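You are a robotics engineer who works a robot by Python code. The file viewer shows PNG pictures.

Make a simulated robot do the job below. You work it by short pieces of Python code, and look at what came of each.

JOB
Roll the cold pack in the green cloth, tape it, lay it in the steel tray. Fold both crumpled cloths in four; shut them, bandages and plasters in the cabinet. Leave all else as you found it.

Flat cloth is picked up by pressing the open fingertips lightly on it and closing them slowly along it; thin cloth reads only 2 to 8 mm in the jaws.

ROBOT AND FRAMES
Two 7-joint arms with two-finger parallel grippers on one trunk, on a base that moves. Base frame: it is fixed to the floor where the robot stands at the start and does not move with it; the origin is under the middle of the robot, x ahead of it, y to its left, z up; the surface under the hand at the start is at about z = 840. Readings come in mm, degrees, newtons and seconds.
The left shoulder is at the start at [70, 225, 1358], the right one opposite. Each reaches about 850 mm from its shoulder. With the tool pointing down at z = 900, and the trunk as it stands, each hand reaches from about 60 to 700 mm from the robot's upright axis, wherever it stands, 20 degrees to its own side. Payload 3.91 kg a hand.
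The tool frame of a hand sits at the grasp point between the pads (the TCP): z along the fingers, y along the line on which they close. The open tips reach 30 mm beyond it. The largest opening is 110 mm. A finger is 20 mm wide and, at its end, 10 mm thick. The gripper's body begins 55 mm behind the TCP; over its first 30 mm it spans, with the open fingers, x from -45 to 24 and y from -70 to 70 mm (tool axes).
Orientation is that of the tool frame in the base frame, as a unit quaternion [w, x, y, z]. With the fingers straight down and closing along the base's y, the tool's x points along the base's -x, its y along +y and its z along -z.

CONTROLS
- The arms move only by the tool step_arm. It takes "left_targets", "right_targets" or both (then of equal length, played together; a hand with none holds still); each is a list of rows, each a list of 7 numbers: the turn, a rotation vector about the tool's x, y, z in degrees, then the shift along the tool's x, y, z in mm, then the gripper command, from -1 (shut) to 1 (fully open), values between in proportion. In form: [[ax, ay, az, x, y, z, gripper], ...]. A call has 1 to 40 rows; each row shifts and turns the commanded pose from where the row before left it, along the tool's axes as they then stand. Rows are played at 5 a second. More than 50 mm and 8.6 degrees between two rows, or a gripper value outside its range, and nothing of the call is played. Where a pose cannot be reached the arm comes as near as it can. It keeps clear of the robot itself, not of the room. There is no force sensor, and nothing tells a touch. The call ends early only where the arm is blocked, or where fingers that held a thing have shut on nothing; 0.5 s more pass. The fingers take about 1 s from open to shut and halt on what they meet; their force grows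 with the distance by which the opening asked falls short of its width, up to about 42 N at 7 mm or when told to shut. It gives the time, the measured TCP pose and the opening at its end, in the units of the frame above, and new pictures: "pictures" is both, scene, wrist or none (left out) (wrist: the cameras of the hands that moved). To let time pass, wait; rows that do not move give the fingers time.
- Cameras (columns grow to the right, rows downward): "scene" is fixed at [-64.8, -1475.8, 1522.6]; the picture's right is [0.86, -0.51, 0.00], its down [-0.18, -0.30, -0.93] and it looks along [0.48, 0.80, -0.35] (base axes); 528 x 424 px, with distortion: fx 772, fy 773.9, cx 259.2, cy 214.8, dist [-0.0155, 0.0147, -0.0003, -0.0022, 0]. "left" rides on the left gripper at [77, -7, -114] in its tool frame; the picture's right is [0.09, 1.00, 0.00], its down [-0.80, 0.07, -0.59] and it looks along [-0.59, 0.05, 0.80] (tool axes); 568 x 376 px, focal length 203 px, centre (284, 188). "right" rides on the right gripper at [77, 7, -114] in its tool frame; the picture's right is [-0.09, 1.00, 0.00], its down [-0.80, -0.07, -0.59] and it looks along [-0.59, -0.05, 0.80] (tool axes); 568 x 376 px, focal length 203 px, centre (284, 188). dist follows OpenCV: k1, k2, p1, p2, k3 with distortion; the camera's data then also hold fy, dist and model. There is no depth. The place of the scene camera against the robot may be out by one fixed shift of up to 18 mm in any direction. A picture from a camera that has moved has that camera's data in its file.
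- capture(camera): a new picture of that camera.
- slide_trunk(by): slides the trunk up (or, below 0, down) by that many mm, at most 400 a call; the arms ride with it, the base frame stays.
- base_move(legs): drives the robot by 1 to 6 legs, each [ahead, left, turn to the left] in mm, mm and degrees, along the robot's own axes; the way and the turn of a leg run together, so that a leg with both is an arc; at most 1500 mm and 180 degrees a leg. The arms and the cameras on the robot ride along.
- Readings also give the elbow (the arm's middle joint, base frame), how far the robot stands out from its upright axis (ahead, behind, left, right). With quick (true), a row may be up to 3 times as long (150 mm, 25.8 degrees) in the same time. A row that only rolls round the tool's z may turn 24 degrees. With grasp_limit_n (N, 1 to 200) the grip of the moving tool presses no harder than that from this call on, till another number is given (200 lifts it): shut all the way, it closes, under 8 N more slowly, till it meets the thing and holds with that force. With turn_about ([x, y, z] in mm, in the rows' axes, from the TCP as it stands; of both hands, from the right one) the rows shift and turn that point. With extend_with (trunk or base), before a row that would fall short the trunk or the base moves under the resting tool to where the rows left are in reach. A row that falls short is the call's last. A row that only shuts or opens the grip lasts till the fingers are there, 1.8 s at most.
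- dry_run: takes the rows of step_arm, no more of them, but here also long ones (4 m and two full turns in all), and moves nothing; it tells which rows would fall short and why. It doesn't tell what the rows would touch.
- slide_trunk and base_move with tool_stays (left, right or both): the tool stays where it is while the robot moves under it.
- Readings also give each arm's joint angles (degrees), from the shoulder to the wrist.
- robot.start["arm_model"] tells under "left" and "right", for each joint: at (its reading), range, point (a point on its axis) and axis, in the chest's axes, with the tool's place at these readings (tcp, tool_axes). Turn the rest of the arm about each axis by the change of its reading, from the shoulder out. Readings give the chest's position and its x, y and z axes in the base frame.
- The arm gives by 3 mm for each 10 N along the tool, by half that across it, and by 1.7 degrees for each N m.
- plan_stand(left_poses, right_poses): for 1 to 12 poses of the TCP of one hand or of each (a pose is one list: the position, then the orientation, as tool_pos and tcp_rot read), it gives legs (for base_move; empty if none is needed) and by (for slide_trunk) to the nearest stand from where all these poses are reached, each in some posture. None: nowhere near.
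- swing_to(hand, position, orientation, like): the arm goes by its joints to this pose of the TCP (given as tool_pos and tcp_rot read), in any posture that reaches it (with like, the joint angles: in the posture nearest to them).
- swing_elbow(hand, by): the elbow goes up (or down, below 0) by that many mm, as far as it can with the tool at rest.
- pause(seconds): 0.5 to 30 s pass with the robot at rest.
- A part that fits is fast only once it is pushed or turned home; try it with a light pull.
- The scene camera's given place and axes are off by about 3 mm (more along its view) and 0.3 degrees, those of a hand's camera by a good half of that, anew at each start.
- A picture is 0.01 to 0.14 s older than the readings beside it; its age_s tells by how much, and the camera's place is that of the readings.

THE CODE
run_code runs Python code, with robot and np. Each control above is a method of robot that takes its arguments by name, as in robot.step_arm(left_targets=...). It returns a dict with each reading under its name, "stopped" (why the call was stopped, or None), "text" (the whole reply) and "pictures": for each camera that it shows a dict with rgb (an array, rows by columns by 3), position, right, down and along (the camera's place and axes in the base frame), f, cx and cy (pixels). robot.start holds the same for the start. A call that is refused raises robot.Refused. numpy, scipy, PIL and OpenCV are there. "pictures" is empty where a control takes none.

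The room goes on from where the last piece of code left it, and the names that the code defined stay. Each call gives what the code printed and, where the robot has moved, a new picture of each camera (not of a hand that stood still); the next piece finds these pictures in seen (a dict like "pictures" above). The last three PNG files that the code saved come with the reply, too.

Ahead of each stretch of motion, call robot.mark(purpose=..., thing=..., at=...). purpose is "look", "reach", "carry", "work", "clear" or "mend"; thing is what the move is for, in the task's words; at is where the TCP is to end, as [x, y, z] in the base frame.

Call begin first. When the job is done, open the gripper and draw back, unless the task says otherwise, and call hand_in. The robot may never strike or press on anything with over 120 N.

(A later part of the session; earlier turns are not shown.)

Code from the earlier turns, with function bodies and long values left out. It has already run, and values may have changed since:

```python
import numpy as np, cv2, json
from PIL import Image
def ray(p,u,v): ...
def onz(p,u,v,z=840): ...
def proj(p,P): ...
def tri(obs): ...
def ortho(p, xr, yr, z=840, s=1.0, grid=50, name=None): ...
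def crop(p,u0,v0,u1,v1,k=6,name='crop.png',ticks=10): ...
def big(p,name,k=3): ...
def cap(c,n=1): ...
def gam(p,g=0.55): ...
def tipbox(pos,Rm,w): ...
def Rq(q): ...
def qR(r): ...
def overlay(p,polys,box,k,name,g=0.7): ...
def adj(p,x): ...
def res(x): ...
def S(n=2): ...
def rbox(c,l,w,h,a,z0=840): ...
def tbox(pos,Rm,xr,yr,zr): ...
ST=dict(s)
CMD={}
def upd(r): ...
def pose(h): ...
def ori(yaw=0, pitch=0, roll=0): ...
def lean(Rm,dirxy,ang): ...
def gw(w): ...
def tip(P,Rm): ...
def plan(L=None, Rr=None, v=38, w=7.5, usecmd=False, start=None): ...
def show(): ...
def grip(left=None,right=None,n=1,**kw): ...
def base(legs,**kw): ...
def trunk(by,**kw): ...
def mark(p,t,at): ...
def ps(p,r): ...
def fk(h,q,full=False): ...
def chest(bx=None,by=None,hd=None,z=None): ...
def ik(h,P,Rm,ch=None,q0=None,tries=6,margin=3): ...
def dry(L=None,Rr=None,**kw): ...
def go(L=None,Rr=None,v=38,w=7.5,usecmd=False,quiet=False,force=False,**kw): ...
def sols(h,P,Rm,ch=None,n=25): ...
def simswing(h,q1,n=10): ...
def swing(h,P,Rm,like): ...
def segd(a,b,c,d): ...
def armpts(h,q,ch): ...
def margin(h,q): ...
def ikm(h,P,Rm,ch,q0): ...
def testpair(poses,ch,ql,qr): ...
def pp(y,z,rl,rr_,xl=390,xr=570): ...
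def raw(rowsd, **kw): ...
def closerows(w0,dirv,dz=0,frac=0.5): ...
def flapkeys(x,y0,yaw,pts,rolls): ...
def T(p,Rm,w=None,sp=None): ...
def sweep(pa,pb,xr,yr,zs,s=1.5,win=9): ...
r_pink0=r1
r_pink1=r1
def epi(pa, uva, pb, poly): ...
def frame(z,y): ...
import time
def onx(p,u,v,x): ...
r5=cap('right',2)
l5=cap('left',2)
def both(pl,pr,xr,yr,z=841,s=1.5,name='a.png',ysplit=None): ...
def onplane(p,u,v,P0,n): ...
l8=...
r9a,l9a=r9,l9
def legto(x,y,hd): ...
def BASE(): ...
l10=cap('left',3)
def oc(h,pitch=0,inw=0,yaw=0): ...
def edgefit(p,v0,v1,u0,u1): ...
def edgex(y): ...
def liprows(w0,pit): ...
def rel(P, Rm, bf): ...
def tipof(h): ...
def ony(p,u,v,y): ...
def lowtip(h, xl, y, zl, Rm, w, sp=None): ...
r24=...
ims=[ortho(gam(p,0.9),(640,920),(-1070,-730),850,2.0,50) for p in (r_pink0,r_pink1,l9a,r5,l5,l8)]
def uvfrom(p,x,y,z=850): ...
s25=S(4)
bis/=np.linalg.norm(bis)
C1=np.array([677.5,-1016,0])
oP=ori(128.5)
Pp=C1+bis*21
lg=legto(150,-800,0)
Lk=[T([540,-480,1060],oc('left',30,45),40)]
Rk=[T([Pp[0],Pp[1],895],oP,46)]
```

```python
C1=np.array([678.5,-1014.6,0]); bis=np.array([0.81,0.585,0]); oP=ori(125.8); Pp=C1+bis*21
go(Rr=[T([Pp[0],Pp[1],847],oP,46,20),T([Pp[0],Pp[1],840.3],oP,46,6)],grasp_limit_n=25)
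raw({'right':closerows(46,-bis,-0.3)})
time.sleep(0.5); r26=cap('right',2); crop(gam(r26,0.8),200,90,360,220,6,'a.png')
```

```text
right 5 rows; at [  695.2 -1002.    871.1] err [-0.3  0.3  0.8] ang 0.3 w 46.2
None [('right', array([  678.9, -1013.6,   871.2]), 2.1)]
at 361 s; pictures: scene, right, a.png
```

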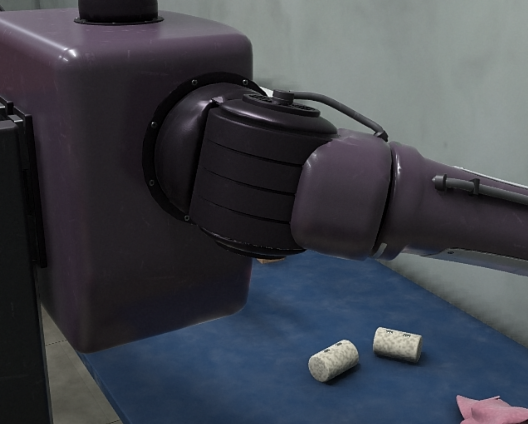

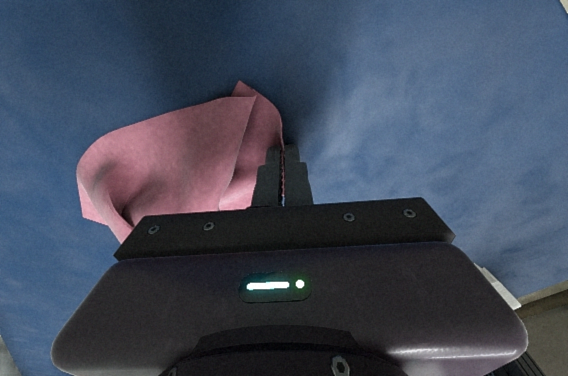

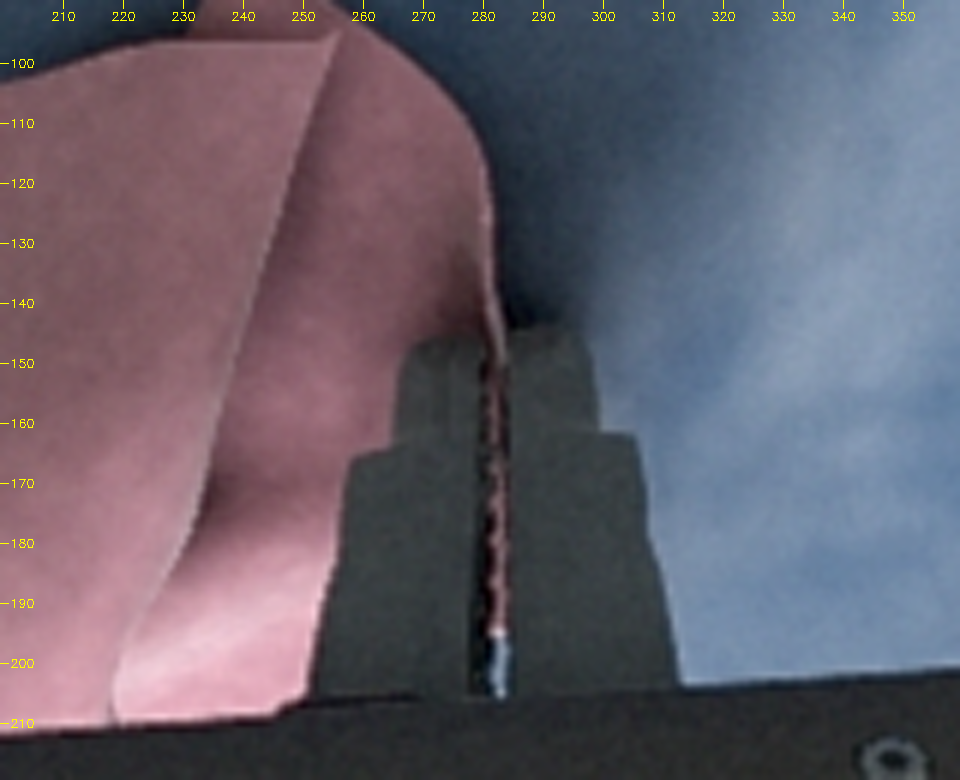

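```python
Rk=[T([688,-990,930],ori(120),0,24),T([675,-905,1150],ori(105,15),0),T([600,-790,1345],ori(90,38),0)]
if dry(Rr=Rk,v=34):
    mark('carry','pink cloth',Rk[-1][0])
    go(Rr=Rk,v=34)
    time.sleep(2)
    s27=S(); r27=cap('right',2); l27=cap('left',2); show()
    big(gam(s27,0.8),'a.png',2)
```

```text
19 rows: every row is in reach
right 19 rows; at [ 582.8 -788.7 1367.3] err [ 1.3  1.3 -1.3] ang 0.4 w 1.8
left [ 531.4 -459.2 1077.3] z [0.35, -0.71, -0.61] y [0.87, -0.0, 0.5] w 40.2 q [69.0, 105.0, -95.0, 116.0, -31.0, 35.0, 6.0] el [164.0, -280.0, 1378.0]
right [ 582.8 -788.7 1367.3] z [0.61, -0.01, -0.79] y [-0.79, 0.0, -0.61] w 1.8 q [152.0, 12.0, -103.0, 113.0, -74.0, 18.0, 100.0] el [362.0, -1072.0, 1618.0]
base [146.8, -803.1, -0.4] chest [151.0, -797.4, 1358.8] t 365.6
at 368 s; pictures: scene, right, a.png
```

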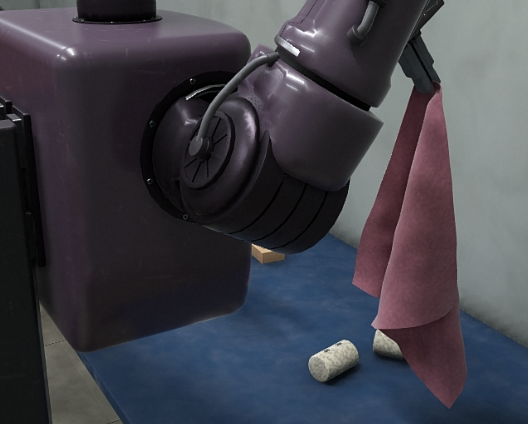

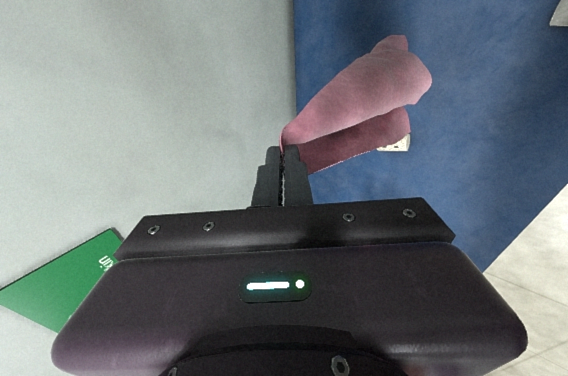

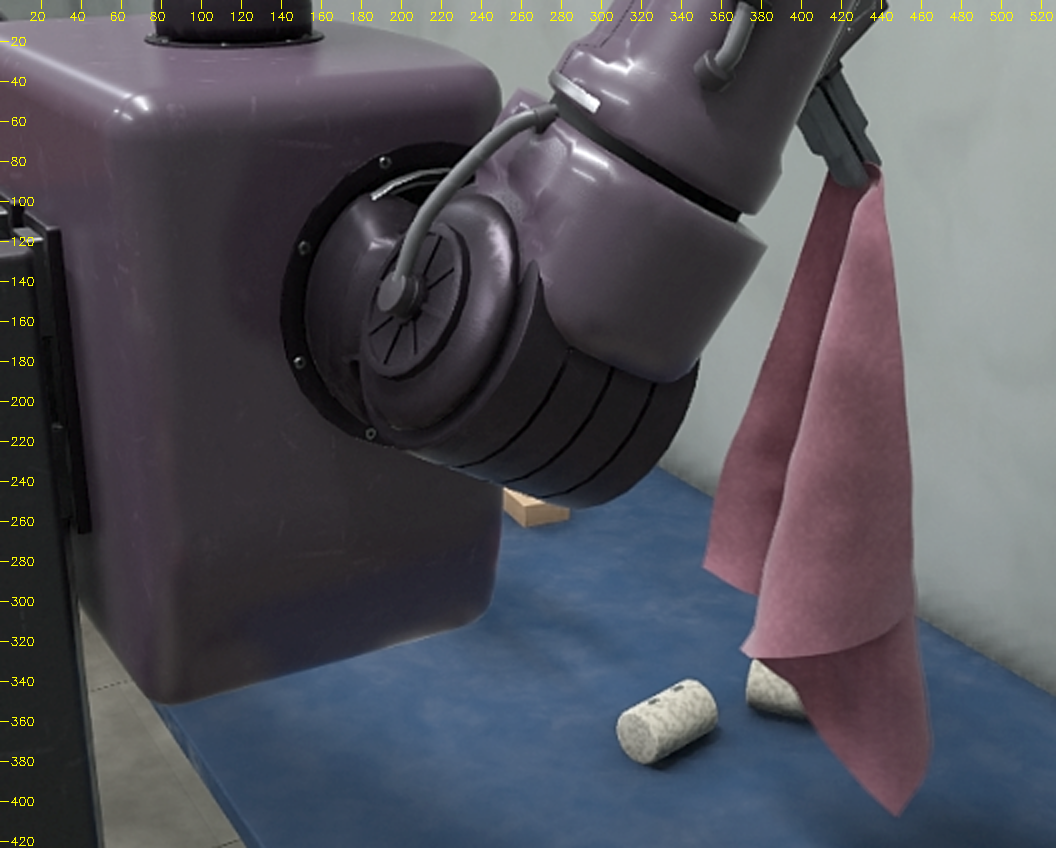

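```python
s27=S(3); r27=cap('right',2); l27=cap('left',2)
big(gam(l27,0.8),'a.png',2); crop(gam(r27,0.7),270,20,450,190,6,'b.png'); crop(gam(s27,0.7),335,200,475,420,5,'c.png')
```

```text
at 368 s; pictures: a.png, b.png, c.png
```

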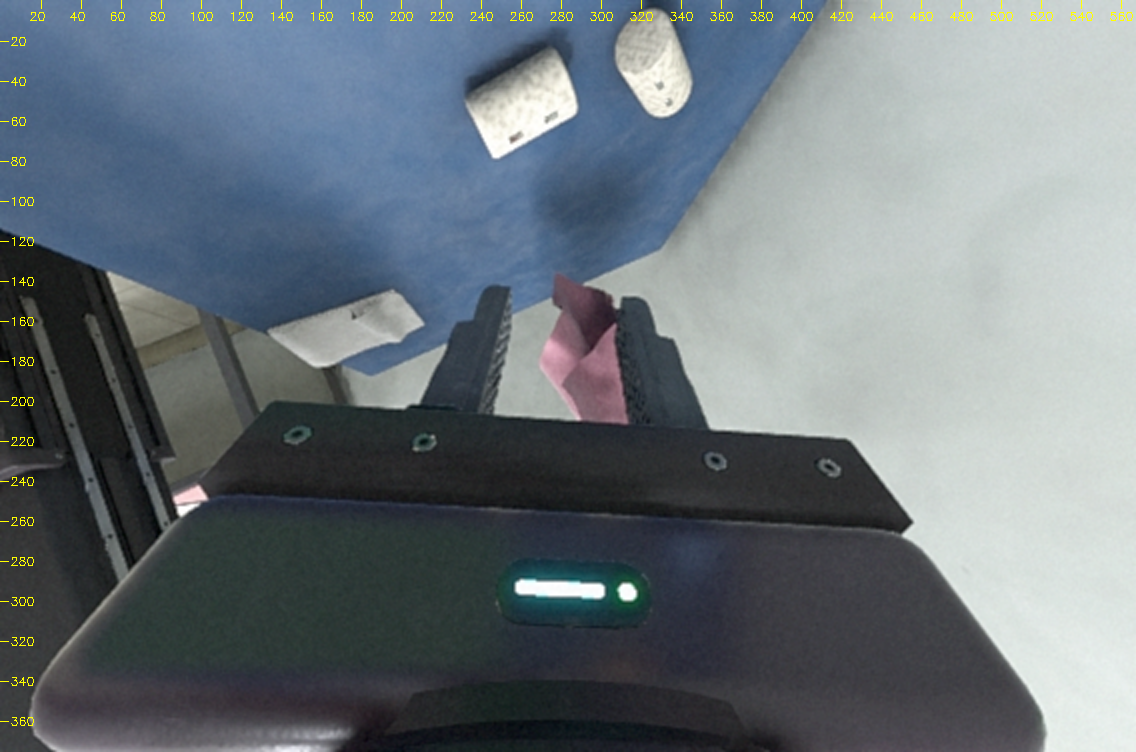

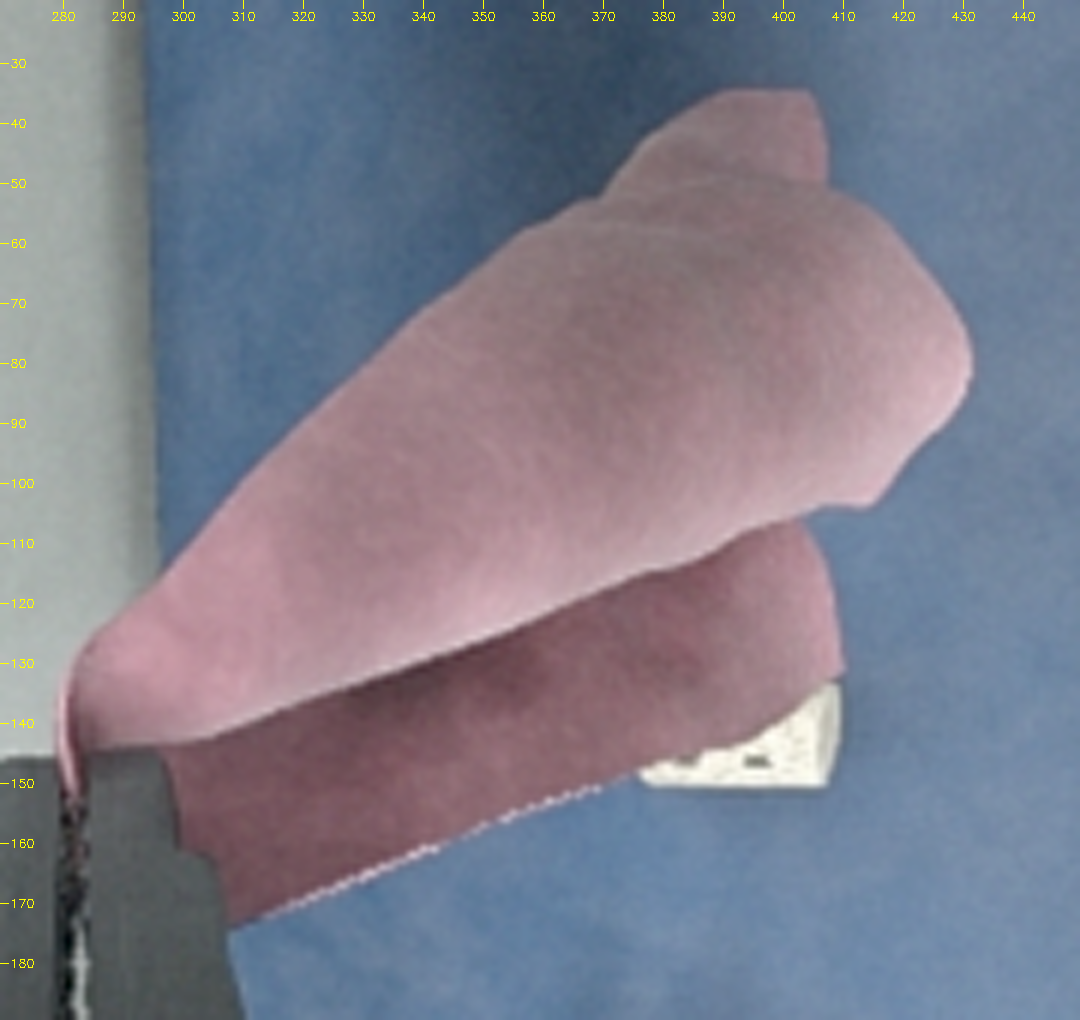

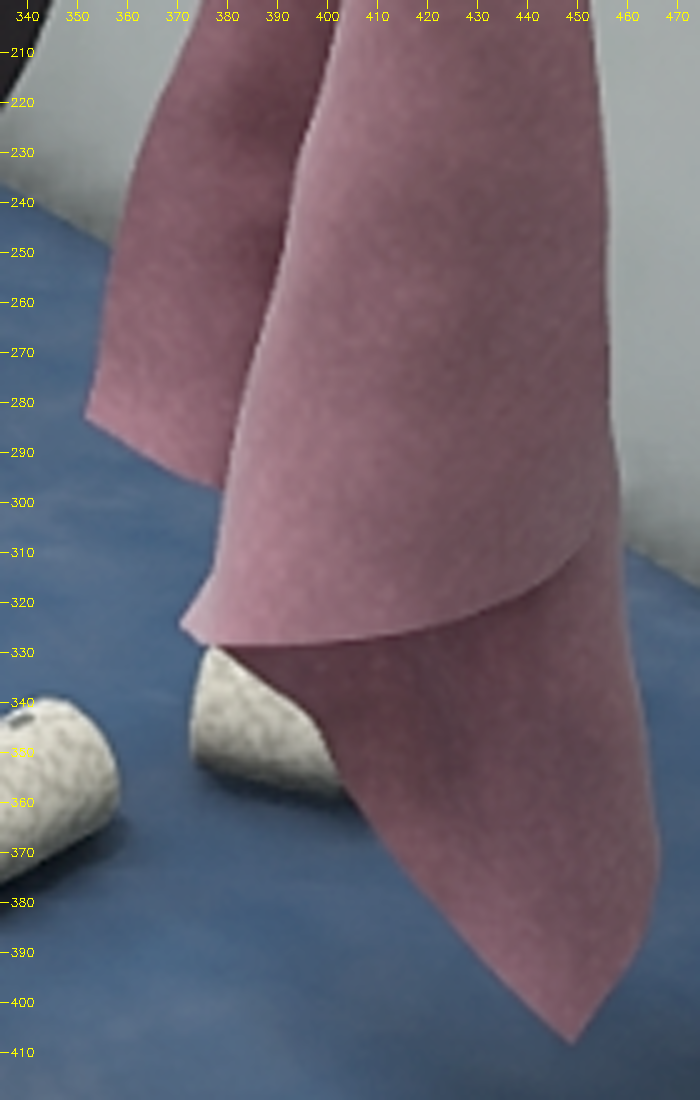

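```python
A,e=tri([(s27,351.5,283),(r27,410,131)]); print('A',A,e,proj(l27,A))
B,e=tri([(s27,370.5,324),(r27,415,103)]); print('B',B,e)
Bt,e=tri([(s27,449,408),(r27,404,35)]); print('bottom',Bt,e)
tp=tipof('right'); print(tp,[np.linalg.norm(X-tp).round() for X in (A,B,Bt)])
polyv=[(410,131),(395,142),(375,149),(340,161),(308,174)]
for uv in [(355,262),(362,232),(375,200),(395,145)]: print('edge up',epi(s27,uv,r27,polyv))
polyh=[(410,131),(408,117),(402,106)]
for uv in [(362,290),(378,297)]: print('edge low',epi(s27,uv,r27,polyh))
crop(gam(l27,0.7),255,125,325,215,10,'a.png')
```

```text
A [ 552.7 -715.9 1057.3] [array([1. , 0.2]), array([0.5, 0.7])] [281.4 190.7]
B [ 563.4 -748.6 1005.1] [array([1.1, 0.2]), array([0.5, 0.6])]
bottom [ 628.1 -848.5  902.7] [array([ 1.6, -0. ]), array([0.7, 0.7])]
[ 601.2 -788.9 1343.6] [np.float64(299.0), np.float64(343.0), np.float64(446.0)]
edge up (array([ 567.3, -701.2, 1080.6]), np.float64(1.2))
edge up (array([ 558.1, -724.8, 1136.2]), np.float64(1.6))
edge up (array([ 568. , -736.7, 1183.8]), np.float64(0.1))
edge up (array([ 585.2, -750.3, 1259.6]), np.float64(0.1))
edge low (array([ 559.9, -728.5, 1050.3]), np.float64(0.1))
edge low (array([ 573.3, -747.5, 1044.1]), np.float64(0.0))
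at 368 s; pictures: a.png
```

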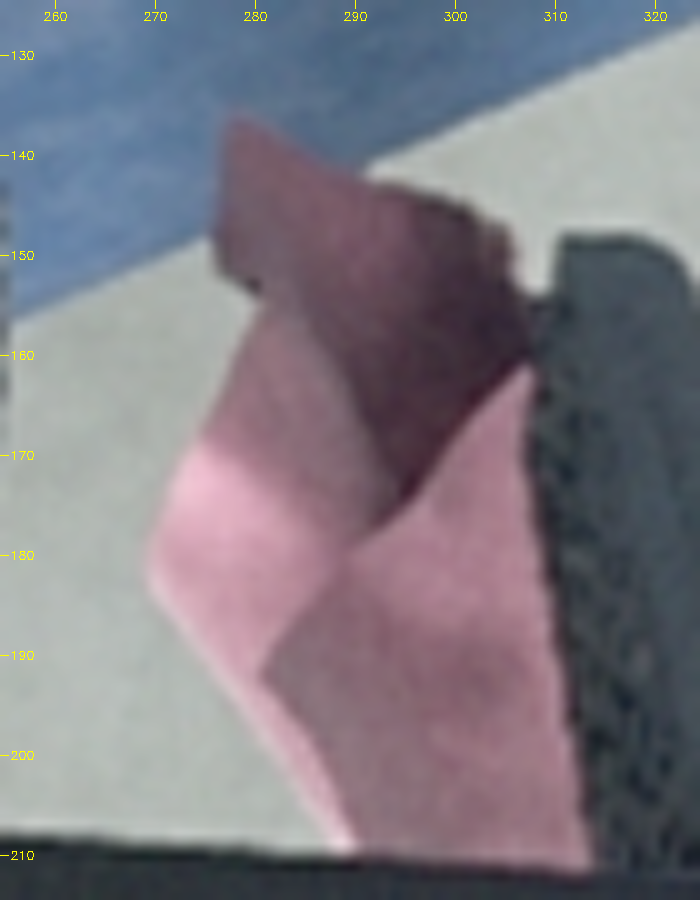

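```python
for uv in [(381,285),(388,258),(396,228)]: print('B edge',epi(s27,uv,r27,[(415,103),(403,104),(380,114),(340,129),(305,142)]))
zA=np.array([0.55,-0.83,0.0]); aL=frame(zA,[0.83,0.55,0]); print(aL.apply([1,0,0]))
tgt=A+22*zA+[0,0,7]
Lk=[T(tgt-zA*110+[0,0,5],aL,36),T(tgt-zA*55,aL,36,24)]
if dry(L=Lk):
    mark('reach','pink cloth',tip(tgt,aL))
    go(L=Lk)
    s28=S(); l28=cap('left',2); r28=cap('right',1); show()
    crop(gam(l28,0.7),200,80,380,220,6,'a.png'); crop(gam(s28,0.7),280,200,420,340,7,'b.png')
```

```text
B edge (array([ 561.3, -766. , 1073.2]), np.float64(0.2))
B edge (array([ 562. , -776. , 1116.3]), np.float64(0.1))
B edge (array([ 569.7, -779.2, 1158. ]), np.float64(0.1))
[ 0.  0. -1.]
12 rows: every row is in reach
left 12 rows; at [ 517.7 -663.4 1064.5] err [-0.3  0.1  0.2] ang 0.3 w 37.4
left [ 517.7 -663.4 1064.5] z [0.55, -0.84, 0.0] y [0.84, 0.55, 0.0] w 37.4 q [53.0, 77.0, -120.0, 121.0, 42.0, 25.0, 50.0] el [281.0, -287.0, 1299.0]
right [ 582.5 -788.4 1367.3] z [0.61, -0.01, -0.79] y [-0.79, 0.0, -0.61] w 1.8 q [152.0, 12.0, -103.0, 113.0, -74.0, 18.0, 100.0] el [362.0, -1071.0, 1618.0]
base [146.8, -803.1, -0.4] chest [151.3, -798.2, 1358.4] t 371.0
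at 371 s; pictures: scene, left, a.png, b.png
```

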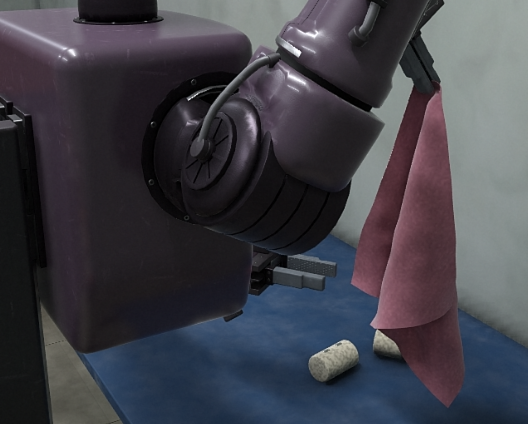

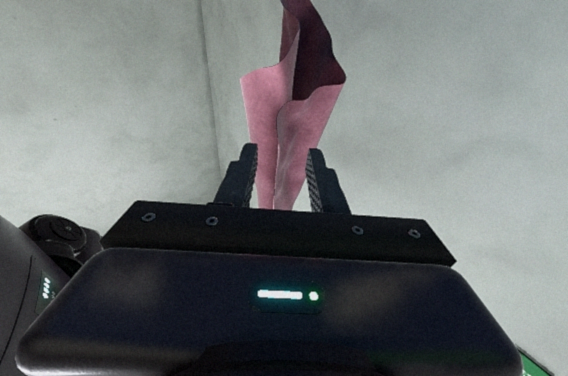

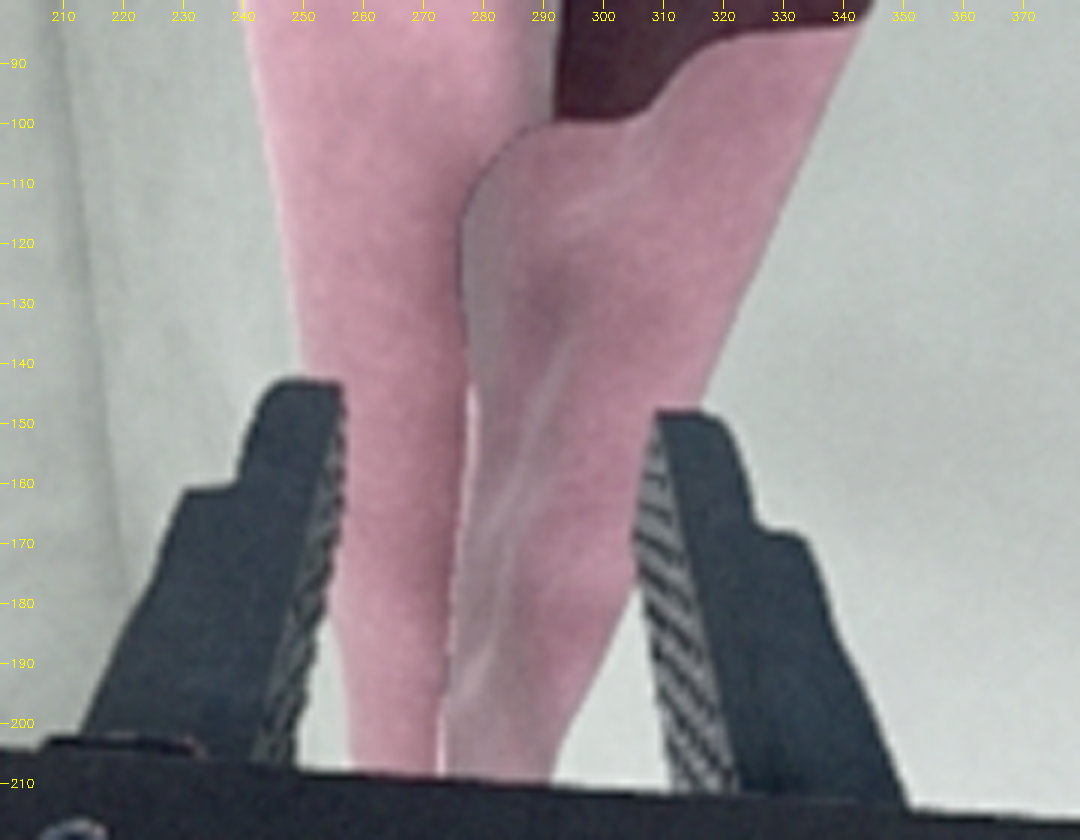

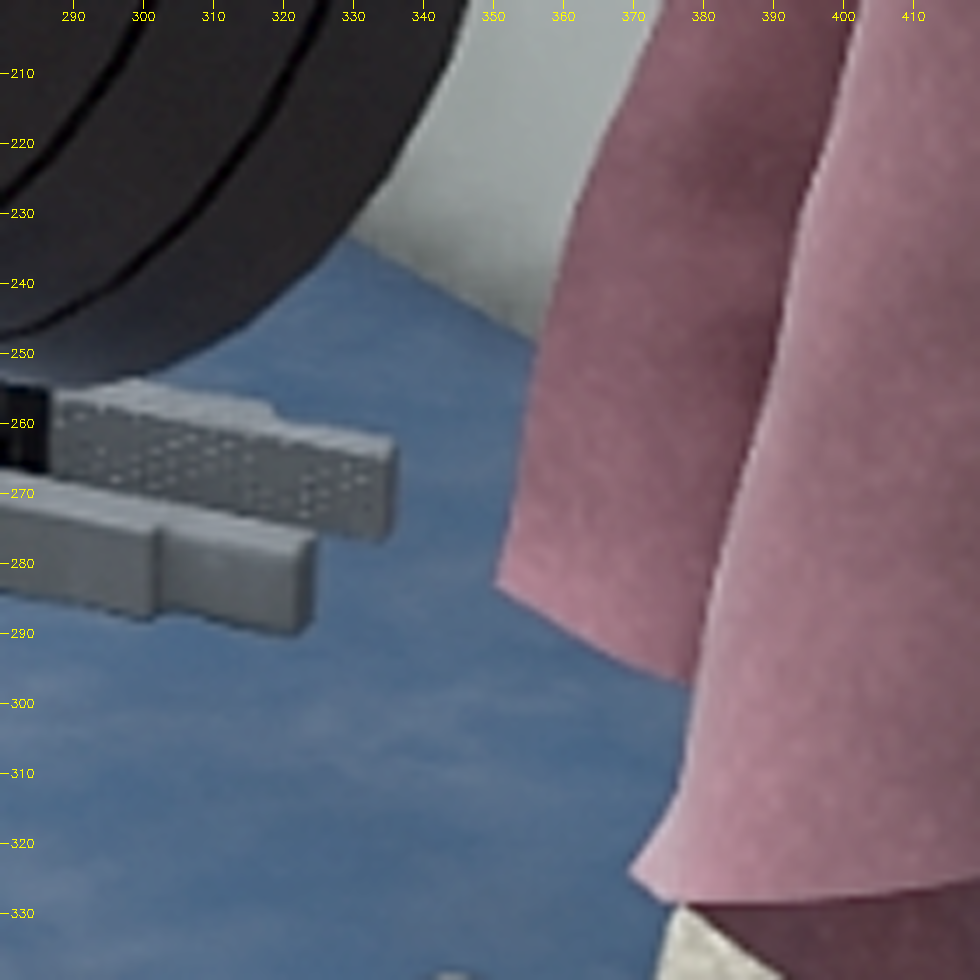

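```python
print(proj(l28,A))
tg2=tgt+aL.apply([0,-2,0])+[0,0,1]+zA*2
go(L=[T(tg2,aL,30,14)])
s28=S(1); l28=cap('left',1)
crop(gam(s28,0.7),280,200,420,340,7,'b.png')
grip(left=0,grasp_limit_n=25); time.sleep(0.6)
l29=cap('left',1); crop(gam(l29,0.7),200,80,380,220,6,'a.png'); print(ST['left_grip_width'])
```

```text
[285.2 133.9]
left 6 rows; at [ 548.3 -711.8 1065.6] err [0.7 0.1 0.3] ang 0.4 w 31.1
grip 1.8 1.8 None
1.8
at 375 s; pictures: scene, left, b.png, a.png
```

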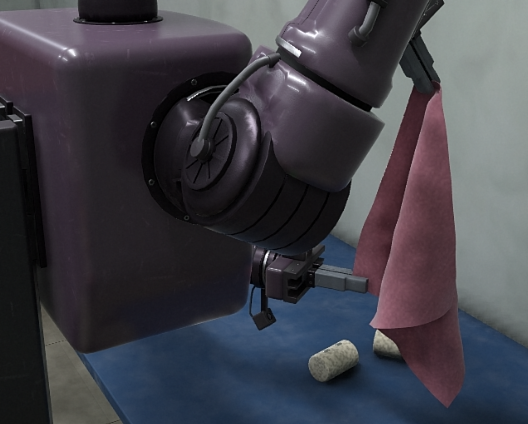

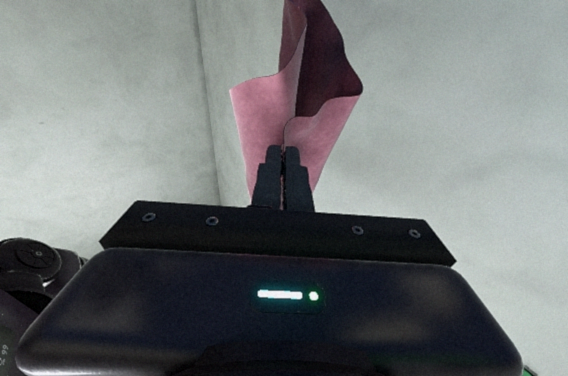

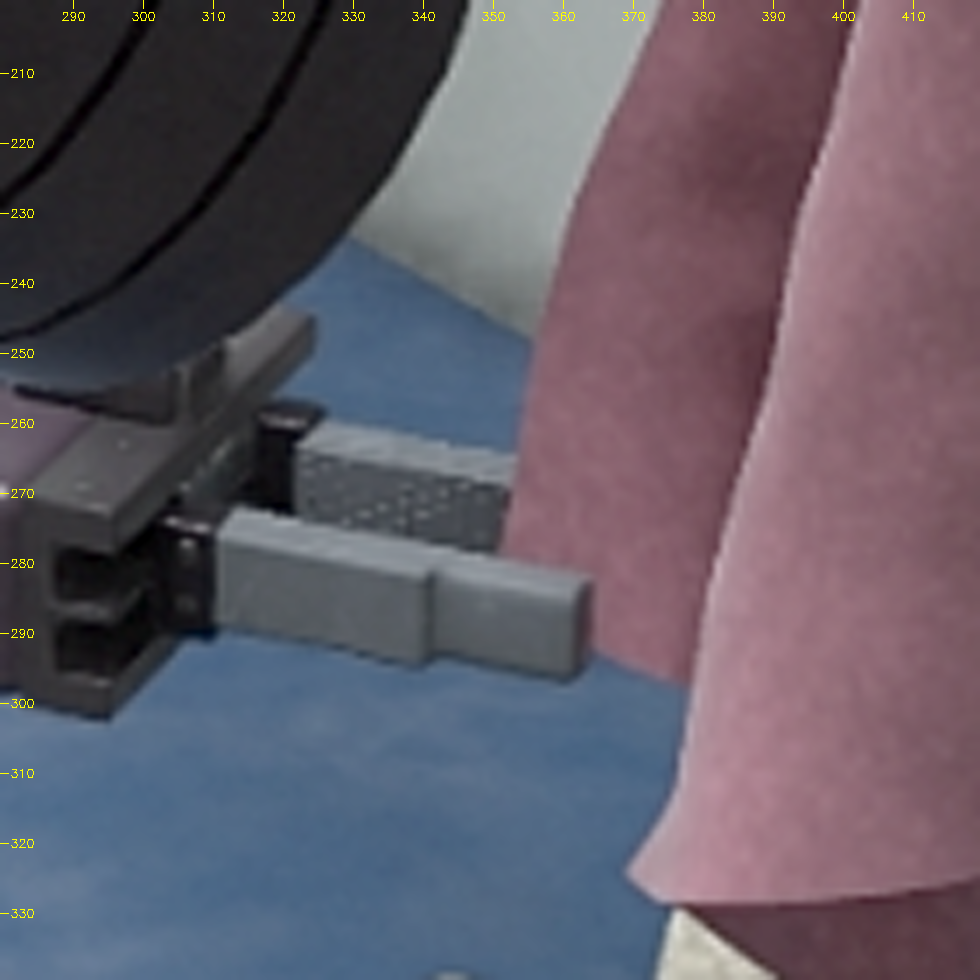

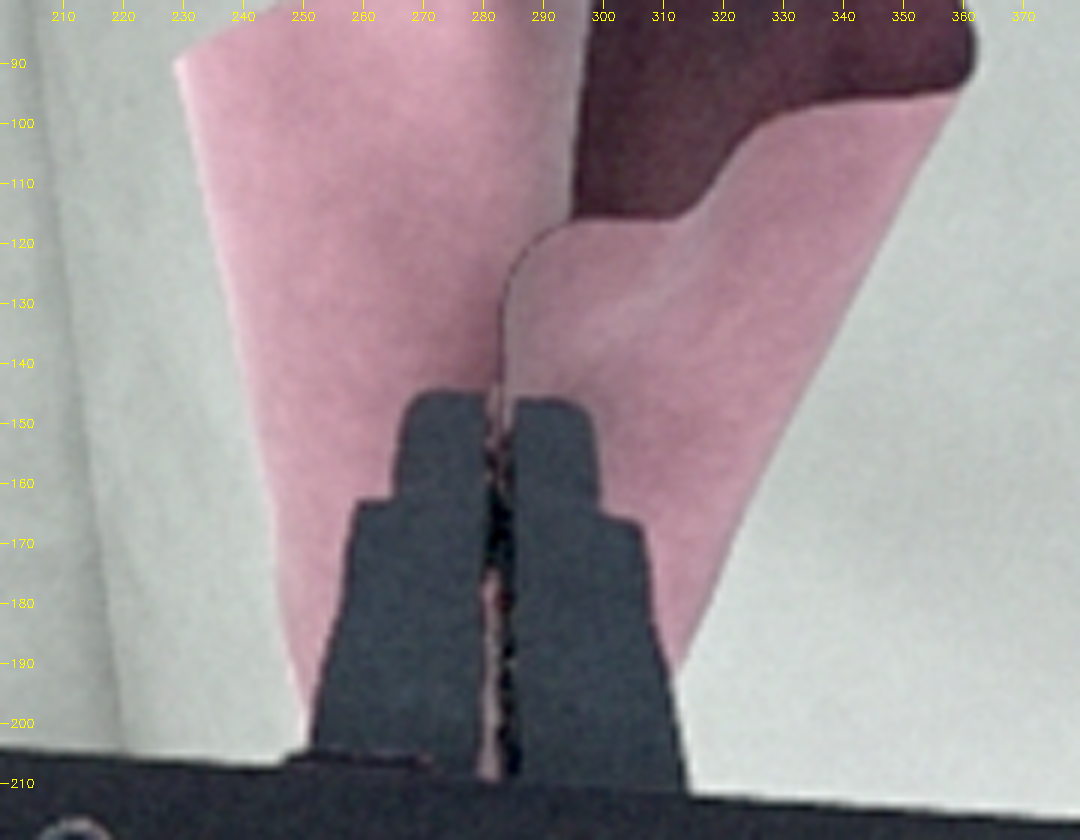

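```python
F2=(155,55,-80)
pl,rl=rel([543,-360,1275],oc('left',18,20,-91),F2); pr,rr=rel([257,-355,1275],oc('right',18,25,-91),F2)
print(pl,pr)
mid=(np.array(tipof('left'))+pl)/2
Lk=[T(pl,rl,0)]; Rk=[T(pr,rr,0)]
if dry(L=Lk,Rr=Rk,v=24):
    mark('work','pink cloth',tip(pl,rl))
    go(L=Lk,Rr=Rk,v=24)
    mark('carry','pink cloth',[245,-345,1300])
    lg=legto(*F2); print(lg); base([lg]); CMD['left']=pose('left'); CMD['right']=pose('right')
    time.sleep(2)
    s30=S(3); r30=cap('right',2); l30=cap('left',2)
    big(gam(s30,0.8),'a.png',2); print(tipof('left'),tipof('right'))
```

```text
[ 625.  -496.4 1275. ] [ 568.5 -776.8 1275. ]
16 rows: every row is in reach
left 16 rows; at [ 619.9 -486.6 1302.6] err [ 1.4 -2.   0.8] ang 0.1 w 1.8
right 16 rows; at [ 558.1 -789.2 1301. ] err [ 0.4 -1.6  0.1] ang 0.3 w 1.8
[-594.2548489704225, 716.9920903175188, -79.6]
None
left [ 553.3 -334.4 1303. ] z [-0.34, -0.3, -0.89] y [0.02, -0.95, 0.31] w 1.8 q [142.0, 71.0, -118.0, 103.0, -84.0, 33.0, 21.0] el [666.0, 23.0, 1443.0]
right [ 244.5 -339.4 1301.1] z [0.43, -0.27, -0.86] y [-0.02, 0.95, -0.31] w 1.8 q [136.0, 32.0, -101.0, 124.0, -58.0, 16.0, 109.0] el [-161.0, -271.0, 1547.0]
base [141.0, 61.0, -77.5] chest [146.6, 54.4, 1358.2] t 384.5
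[ 543.2 -343.4 1276.2] [ 257.3 -347.5 1275.2]
at 386 s; pictures: scene, right, left, a.png
```

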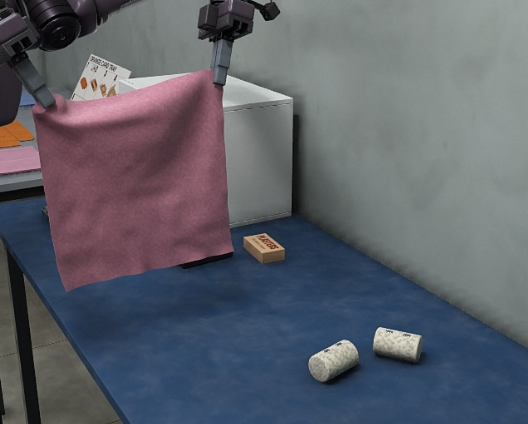

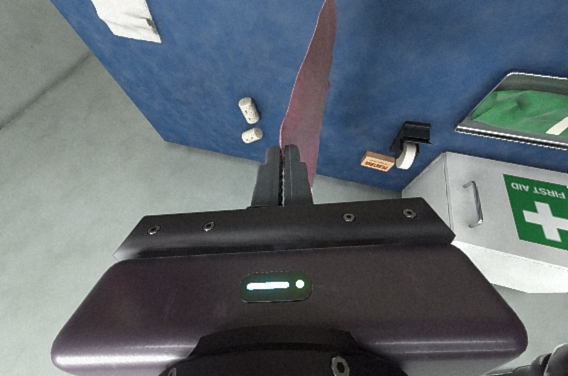

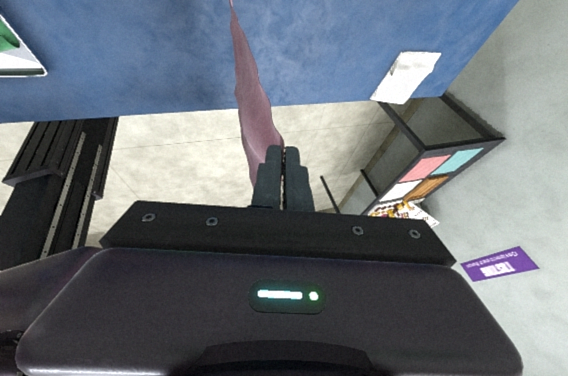

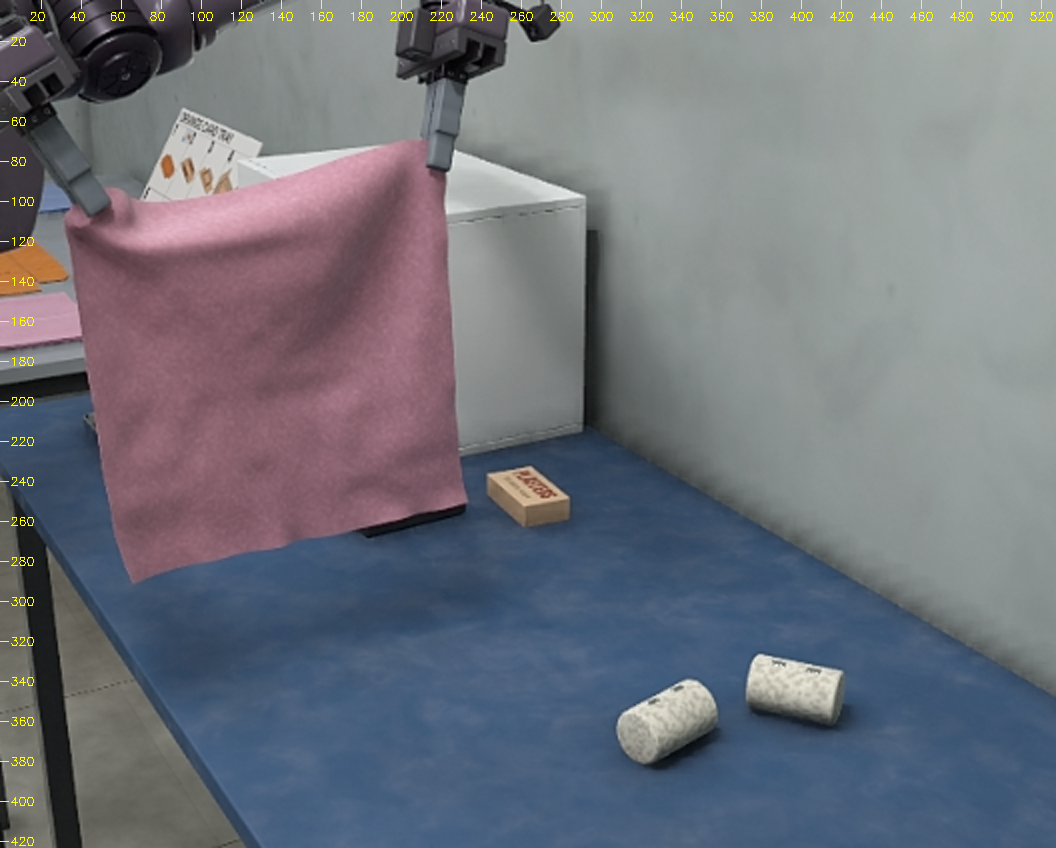

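```python
for uv in [(32,108),(42,170),(52,240),(65,290),(222,86),(226,170),(233,251),(210,69),(150,80),(100,96),(72,99),(56,93),(150,266)]: print(uv,ony(s30,*uv,-350).round(1))
print(tri([(s30,233,251),(l30,230,0)]),tri([(s30,65,290),(r30,329,-3)]))
crop(gam(s30,0.8),15,60,95,135,12,'a.png',5); crop(gam(s30,0.8),180,45,245,110,12,'b.png',5)
print(edgefit(r30,0,1,0,1) if False else '')
e=[onz(l30,u,v,840).round(1) for u,v in((20,121),(120,116),(200,111),(330,103))]; print(e)
```

```text
(32, 108) [ 232.3 -350.  1273.3]
(42, 170) [ 237.  -350.  1177.1]
(52, 240) [ 240.6 -350.  1061.3]
(65, 290) [ 252.8 -350.   970.8]
(222, 86) [ 550.5 -350.  1271.4]
(226, 170) [ 554.7 -350.  1123.9]
(233, 251) [ 565.7 -350.   967.9]
(210, 69) [ 528.8 -350.  1301.8]
(150, 80) [ 421.6 -350.  1294.8]
(100, 96) [ 337.6 -350.  1279. ]
(72, 99) [ 293.4 -350.  1279.5]
(56, 93) [ 270.1 -350.  1291.3]
(150, 266) [ 402.6 -350.   977.4]
(array([ 561.7, -349.2,  969.2]), [array([-2.1, -0.3]), array([ 1.1, -2.9])]) (array([ 253.6, -362.8,  978.4]), [array([ 2.6, -1.4]), array([ 0.9, -4.3])])

[array([296.9, 144.5, 840. ]), array([288.2, -54. , 840. ]), array([ 282.9, -249.5,  840. ]), array([ 271.2, -662.1,  840. ])]
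at 386 s; pictures: a.png, b.png
```

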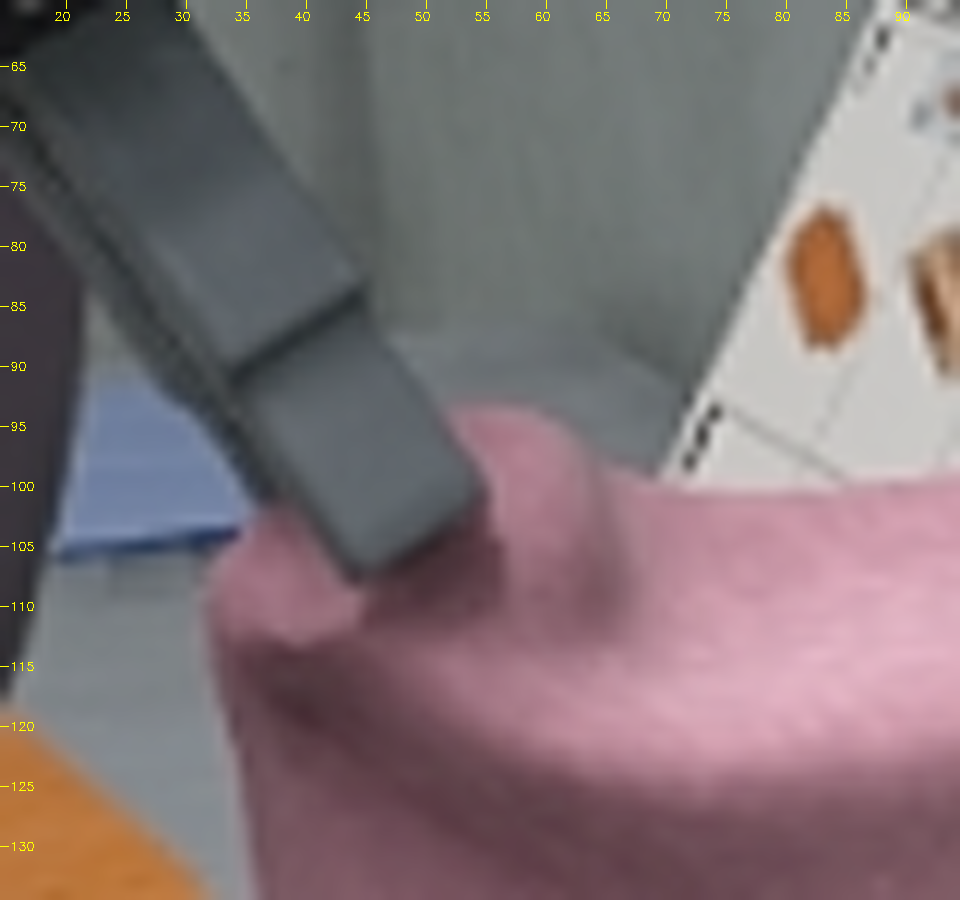

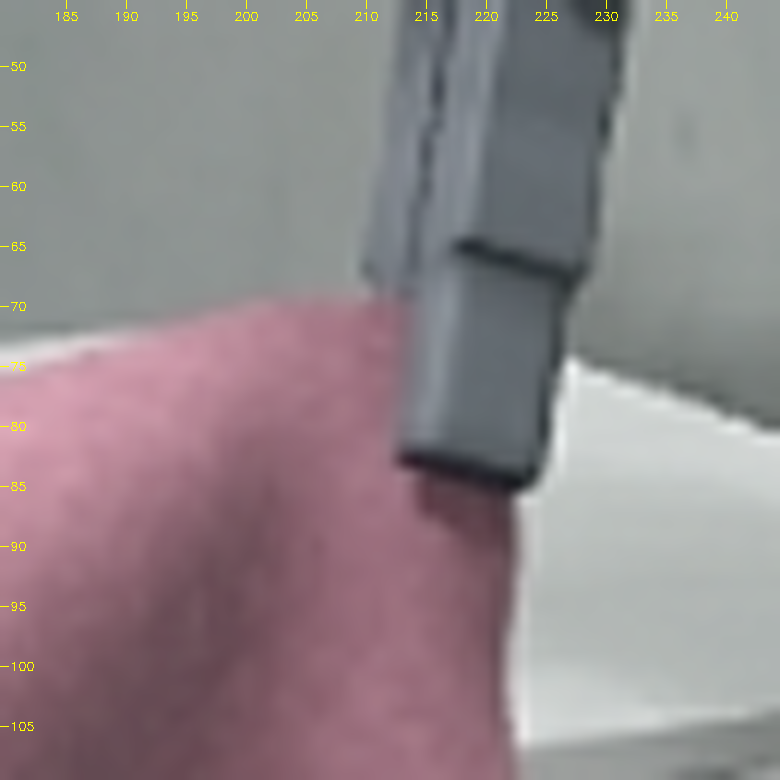

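```python
path=[(-326,1210,16),(-360,1148,15),(-448,1055,20),(-536,961,22)]
Lk=[T([549+(y+340)*0.019,y-3,z],oc('left',p,20,-91),0) for y,z,p in path]
Rk=[T([252+(y+340)*0.019,y+3,z],oc('right',p,28,-91),0) for y,z,p in path]
if dry(L=Lk,Rr=Rk,v=24):
    mark('work','pink cloth',Rk[-1][0])
    go(L=Lk,Rr=Rk,v=24)
    time.sleep(0.7)
    s31=S(); r31=cap('right',2); l31=cap('left',2); show()
    ortho(gam(l31,1.0),(180,620),(-620,-280),841,2.2,50,'a.png'); ortho(gam(r31,1.0),(180,620),(-620,-280),841,2.2,50,'b.png')
```

```text
18 rows: every row is in reach
left 18 rows; at [ 556.8 -529.2  986.5] err [ 1.1 -0.6 -0.6] ang 0.3 w 1.8
right 18 rows; at [ 234.9 -524.2  985.3] err [ 0.5 -1.4 -0.3] ang 0.4 w 1.8
left [ 556.8 -529.2  986.5] z [-0.35, -0.34, -0.87] y [-0.02, -0.93, 0.37] w 1.8 q [89.0, 39.0, -120.0, 58.0, -35.0, 30.0, 16.0] el [601.0, -163.0, 1343.0]
right [ 234.9 -524.2  985.3] z [0.47, -0.33, -0.82] y [0.02, 0.93, -0.37] w 1.8 q [93.0, 26.0, -125.0, 89.0, -24.0, -10.0, 69.0] el [-119.0, -354.0, 1361.0]
base [141.0, 61.1, -77.5] chest [145.9, 51.0, 1358.2] t 390.8
at 391 s; pictures: scene, right, left, a.png, b.png
```

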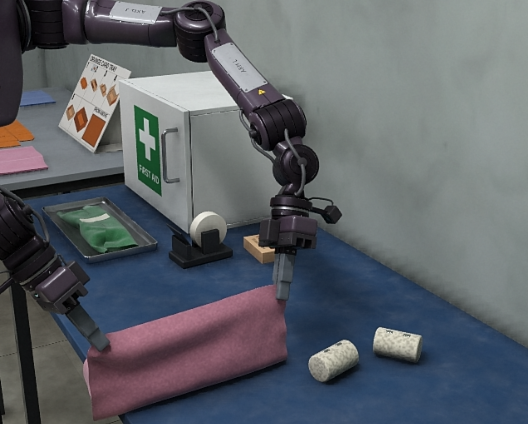

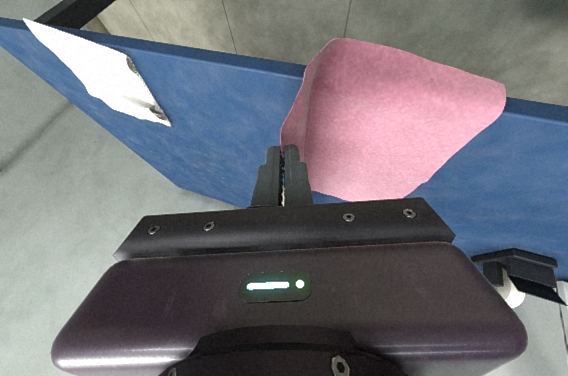

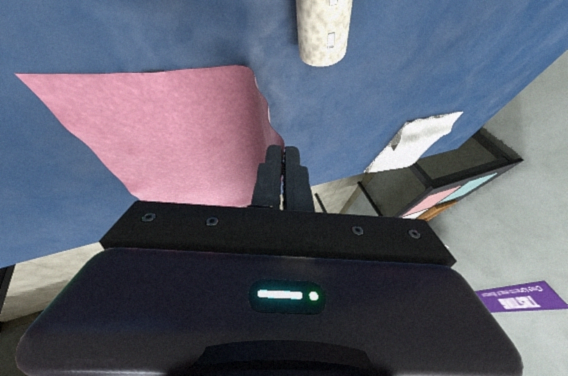

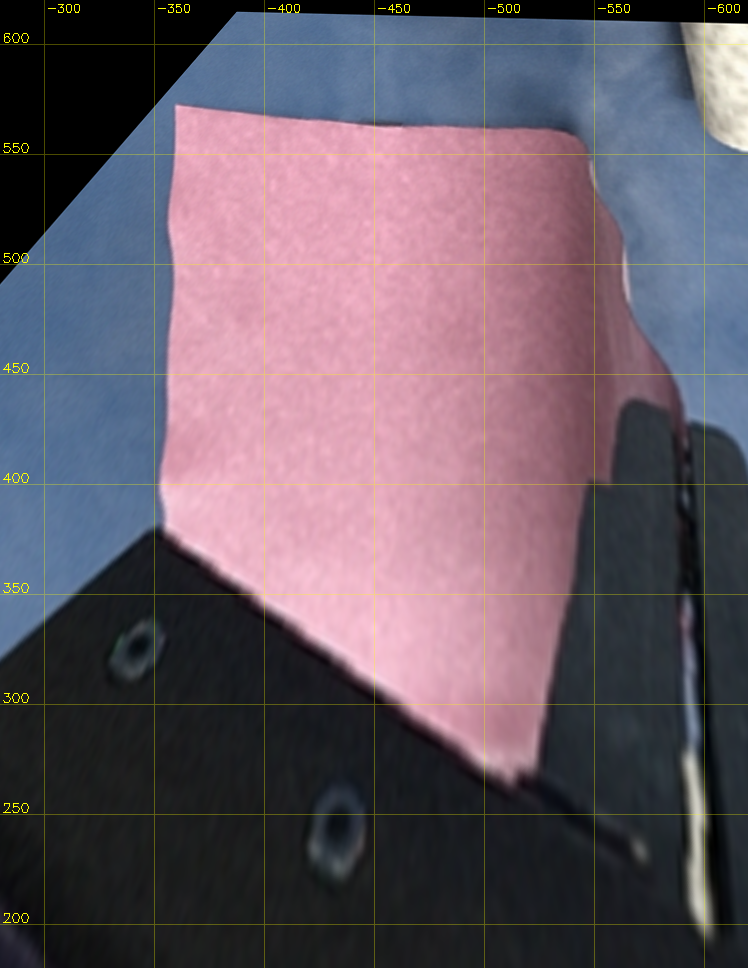

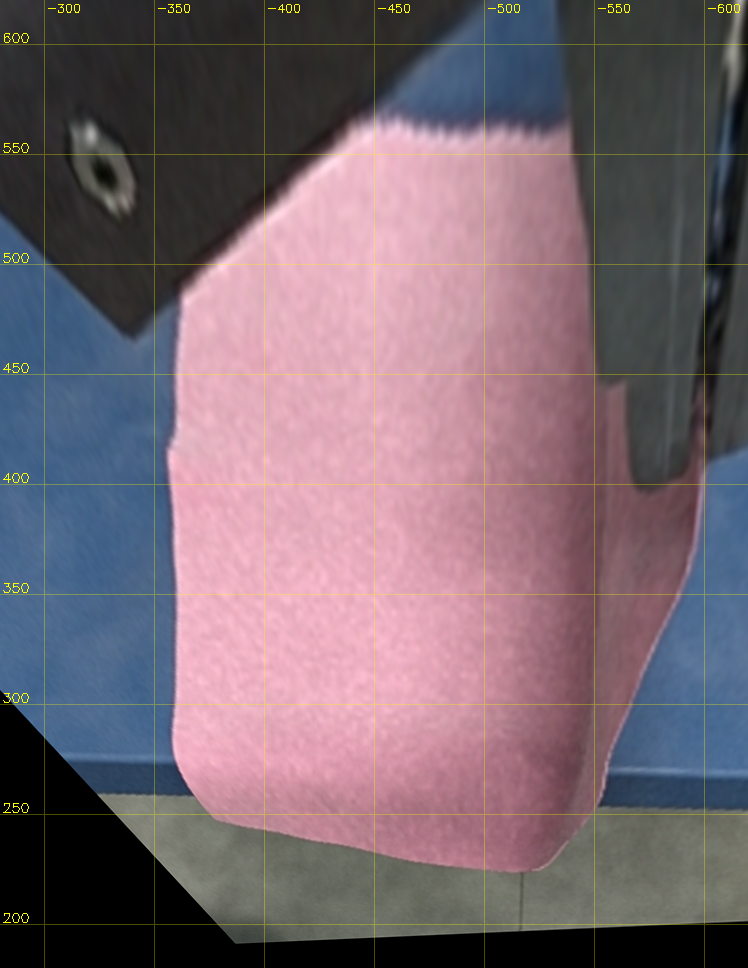

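```python
Lk=[T([549,-480,955],oc('left',30,22,-91),0),T([555,-422,910],oc('left',38,22,-91),0),T([560,-388,860],oc('left',46,22,-91),0,14)]
Rk=[T([252,-480,955],oc('right',30,30,-91),0),T([258,-424,910],oc('right',38,32,-91),0),T([263,-391,861],oc('right',46,32,-91),0,14)]
if dry(L=Lk,Rr=Rk,v=24):
    mark('work','pink cloth',Rk[-1][0])
    go(L=Lk,Rr=Rk,v=24)
    time.sleep(0.5)
    s32=S(3); r32=cap('right',2); l32=cap('left',2); show()
    crop(gam(l32,0.9),170,50,400,220,5,'a.png'); crop(gam(r32,0.9),170,50,400,220,5,'b.png'); crop(gam(s32,0.8),50,260,320,424,4,'c.png',20)
```

```text
12 rows: every row is in reach
left 12 rows; at [ 571.5 -367.9  878.9] err [-0.1  0.3 -0.4] ang 0.2 w 1.8
right 12 rows; at [ 248.  -372.1  878.9] err [0.6 0.3 0.2] ang 0.3 w 1.8
left [ 571.5 -367.9  878.9] z [-0.39, -0.66, -0.64] y [-0.01, -0.69, 0.72] w 1.8 q [66.0, 65.0, -124.0, 83.0, 13.0, 16.0, 1.0] el [664.0, -27.0, 1292.1]
right [ 248.  -372.1  878.9] z [0.52, -0.62, -0.59] y [0.01, 0.69, -0.72] w 1.8 q [58.0, 26.0, -127.0, 97.0, 31.0, -48.0, 14.0] el [-128.0, -308.0, 1204.0]
base [141.0, 61.1, -77.5] chest [146.1, 53.4, 1358.5] t 393.8
at 394 s; pictures: scene, right, left, a.png, b.png, c.png
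```

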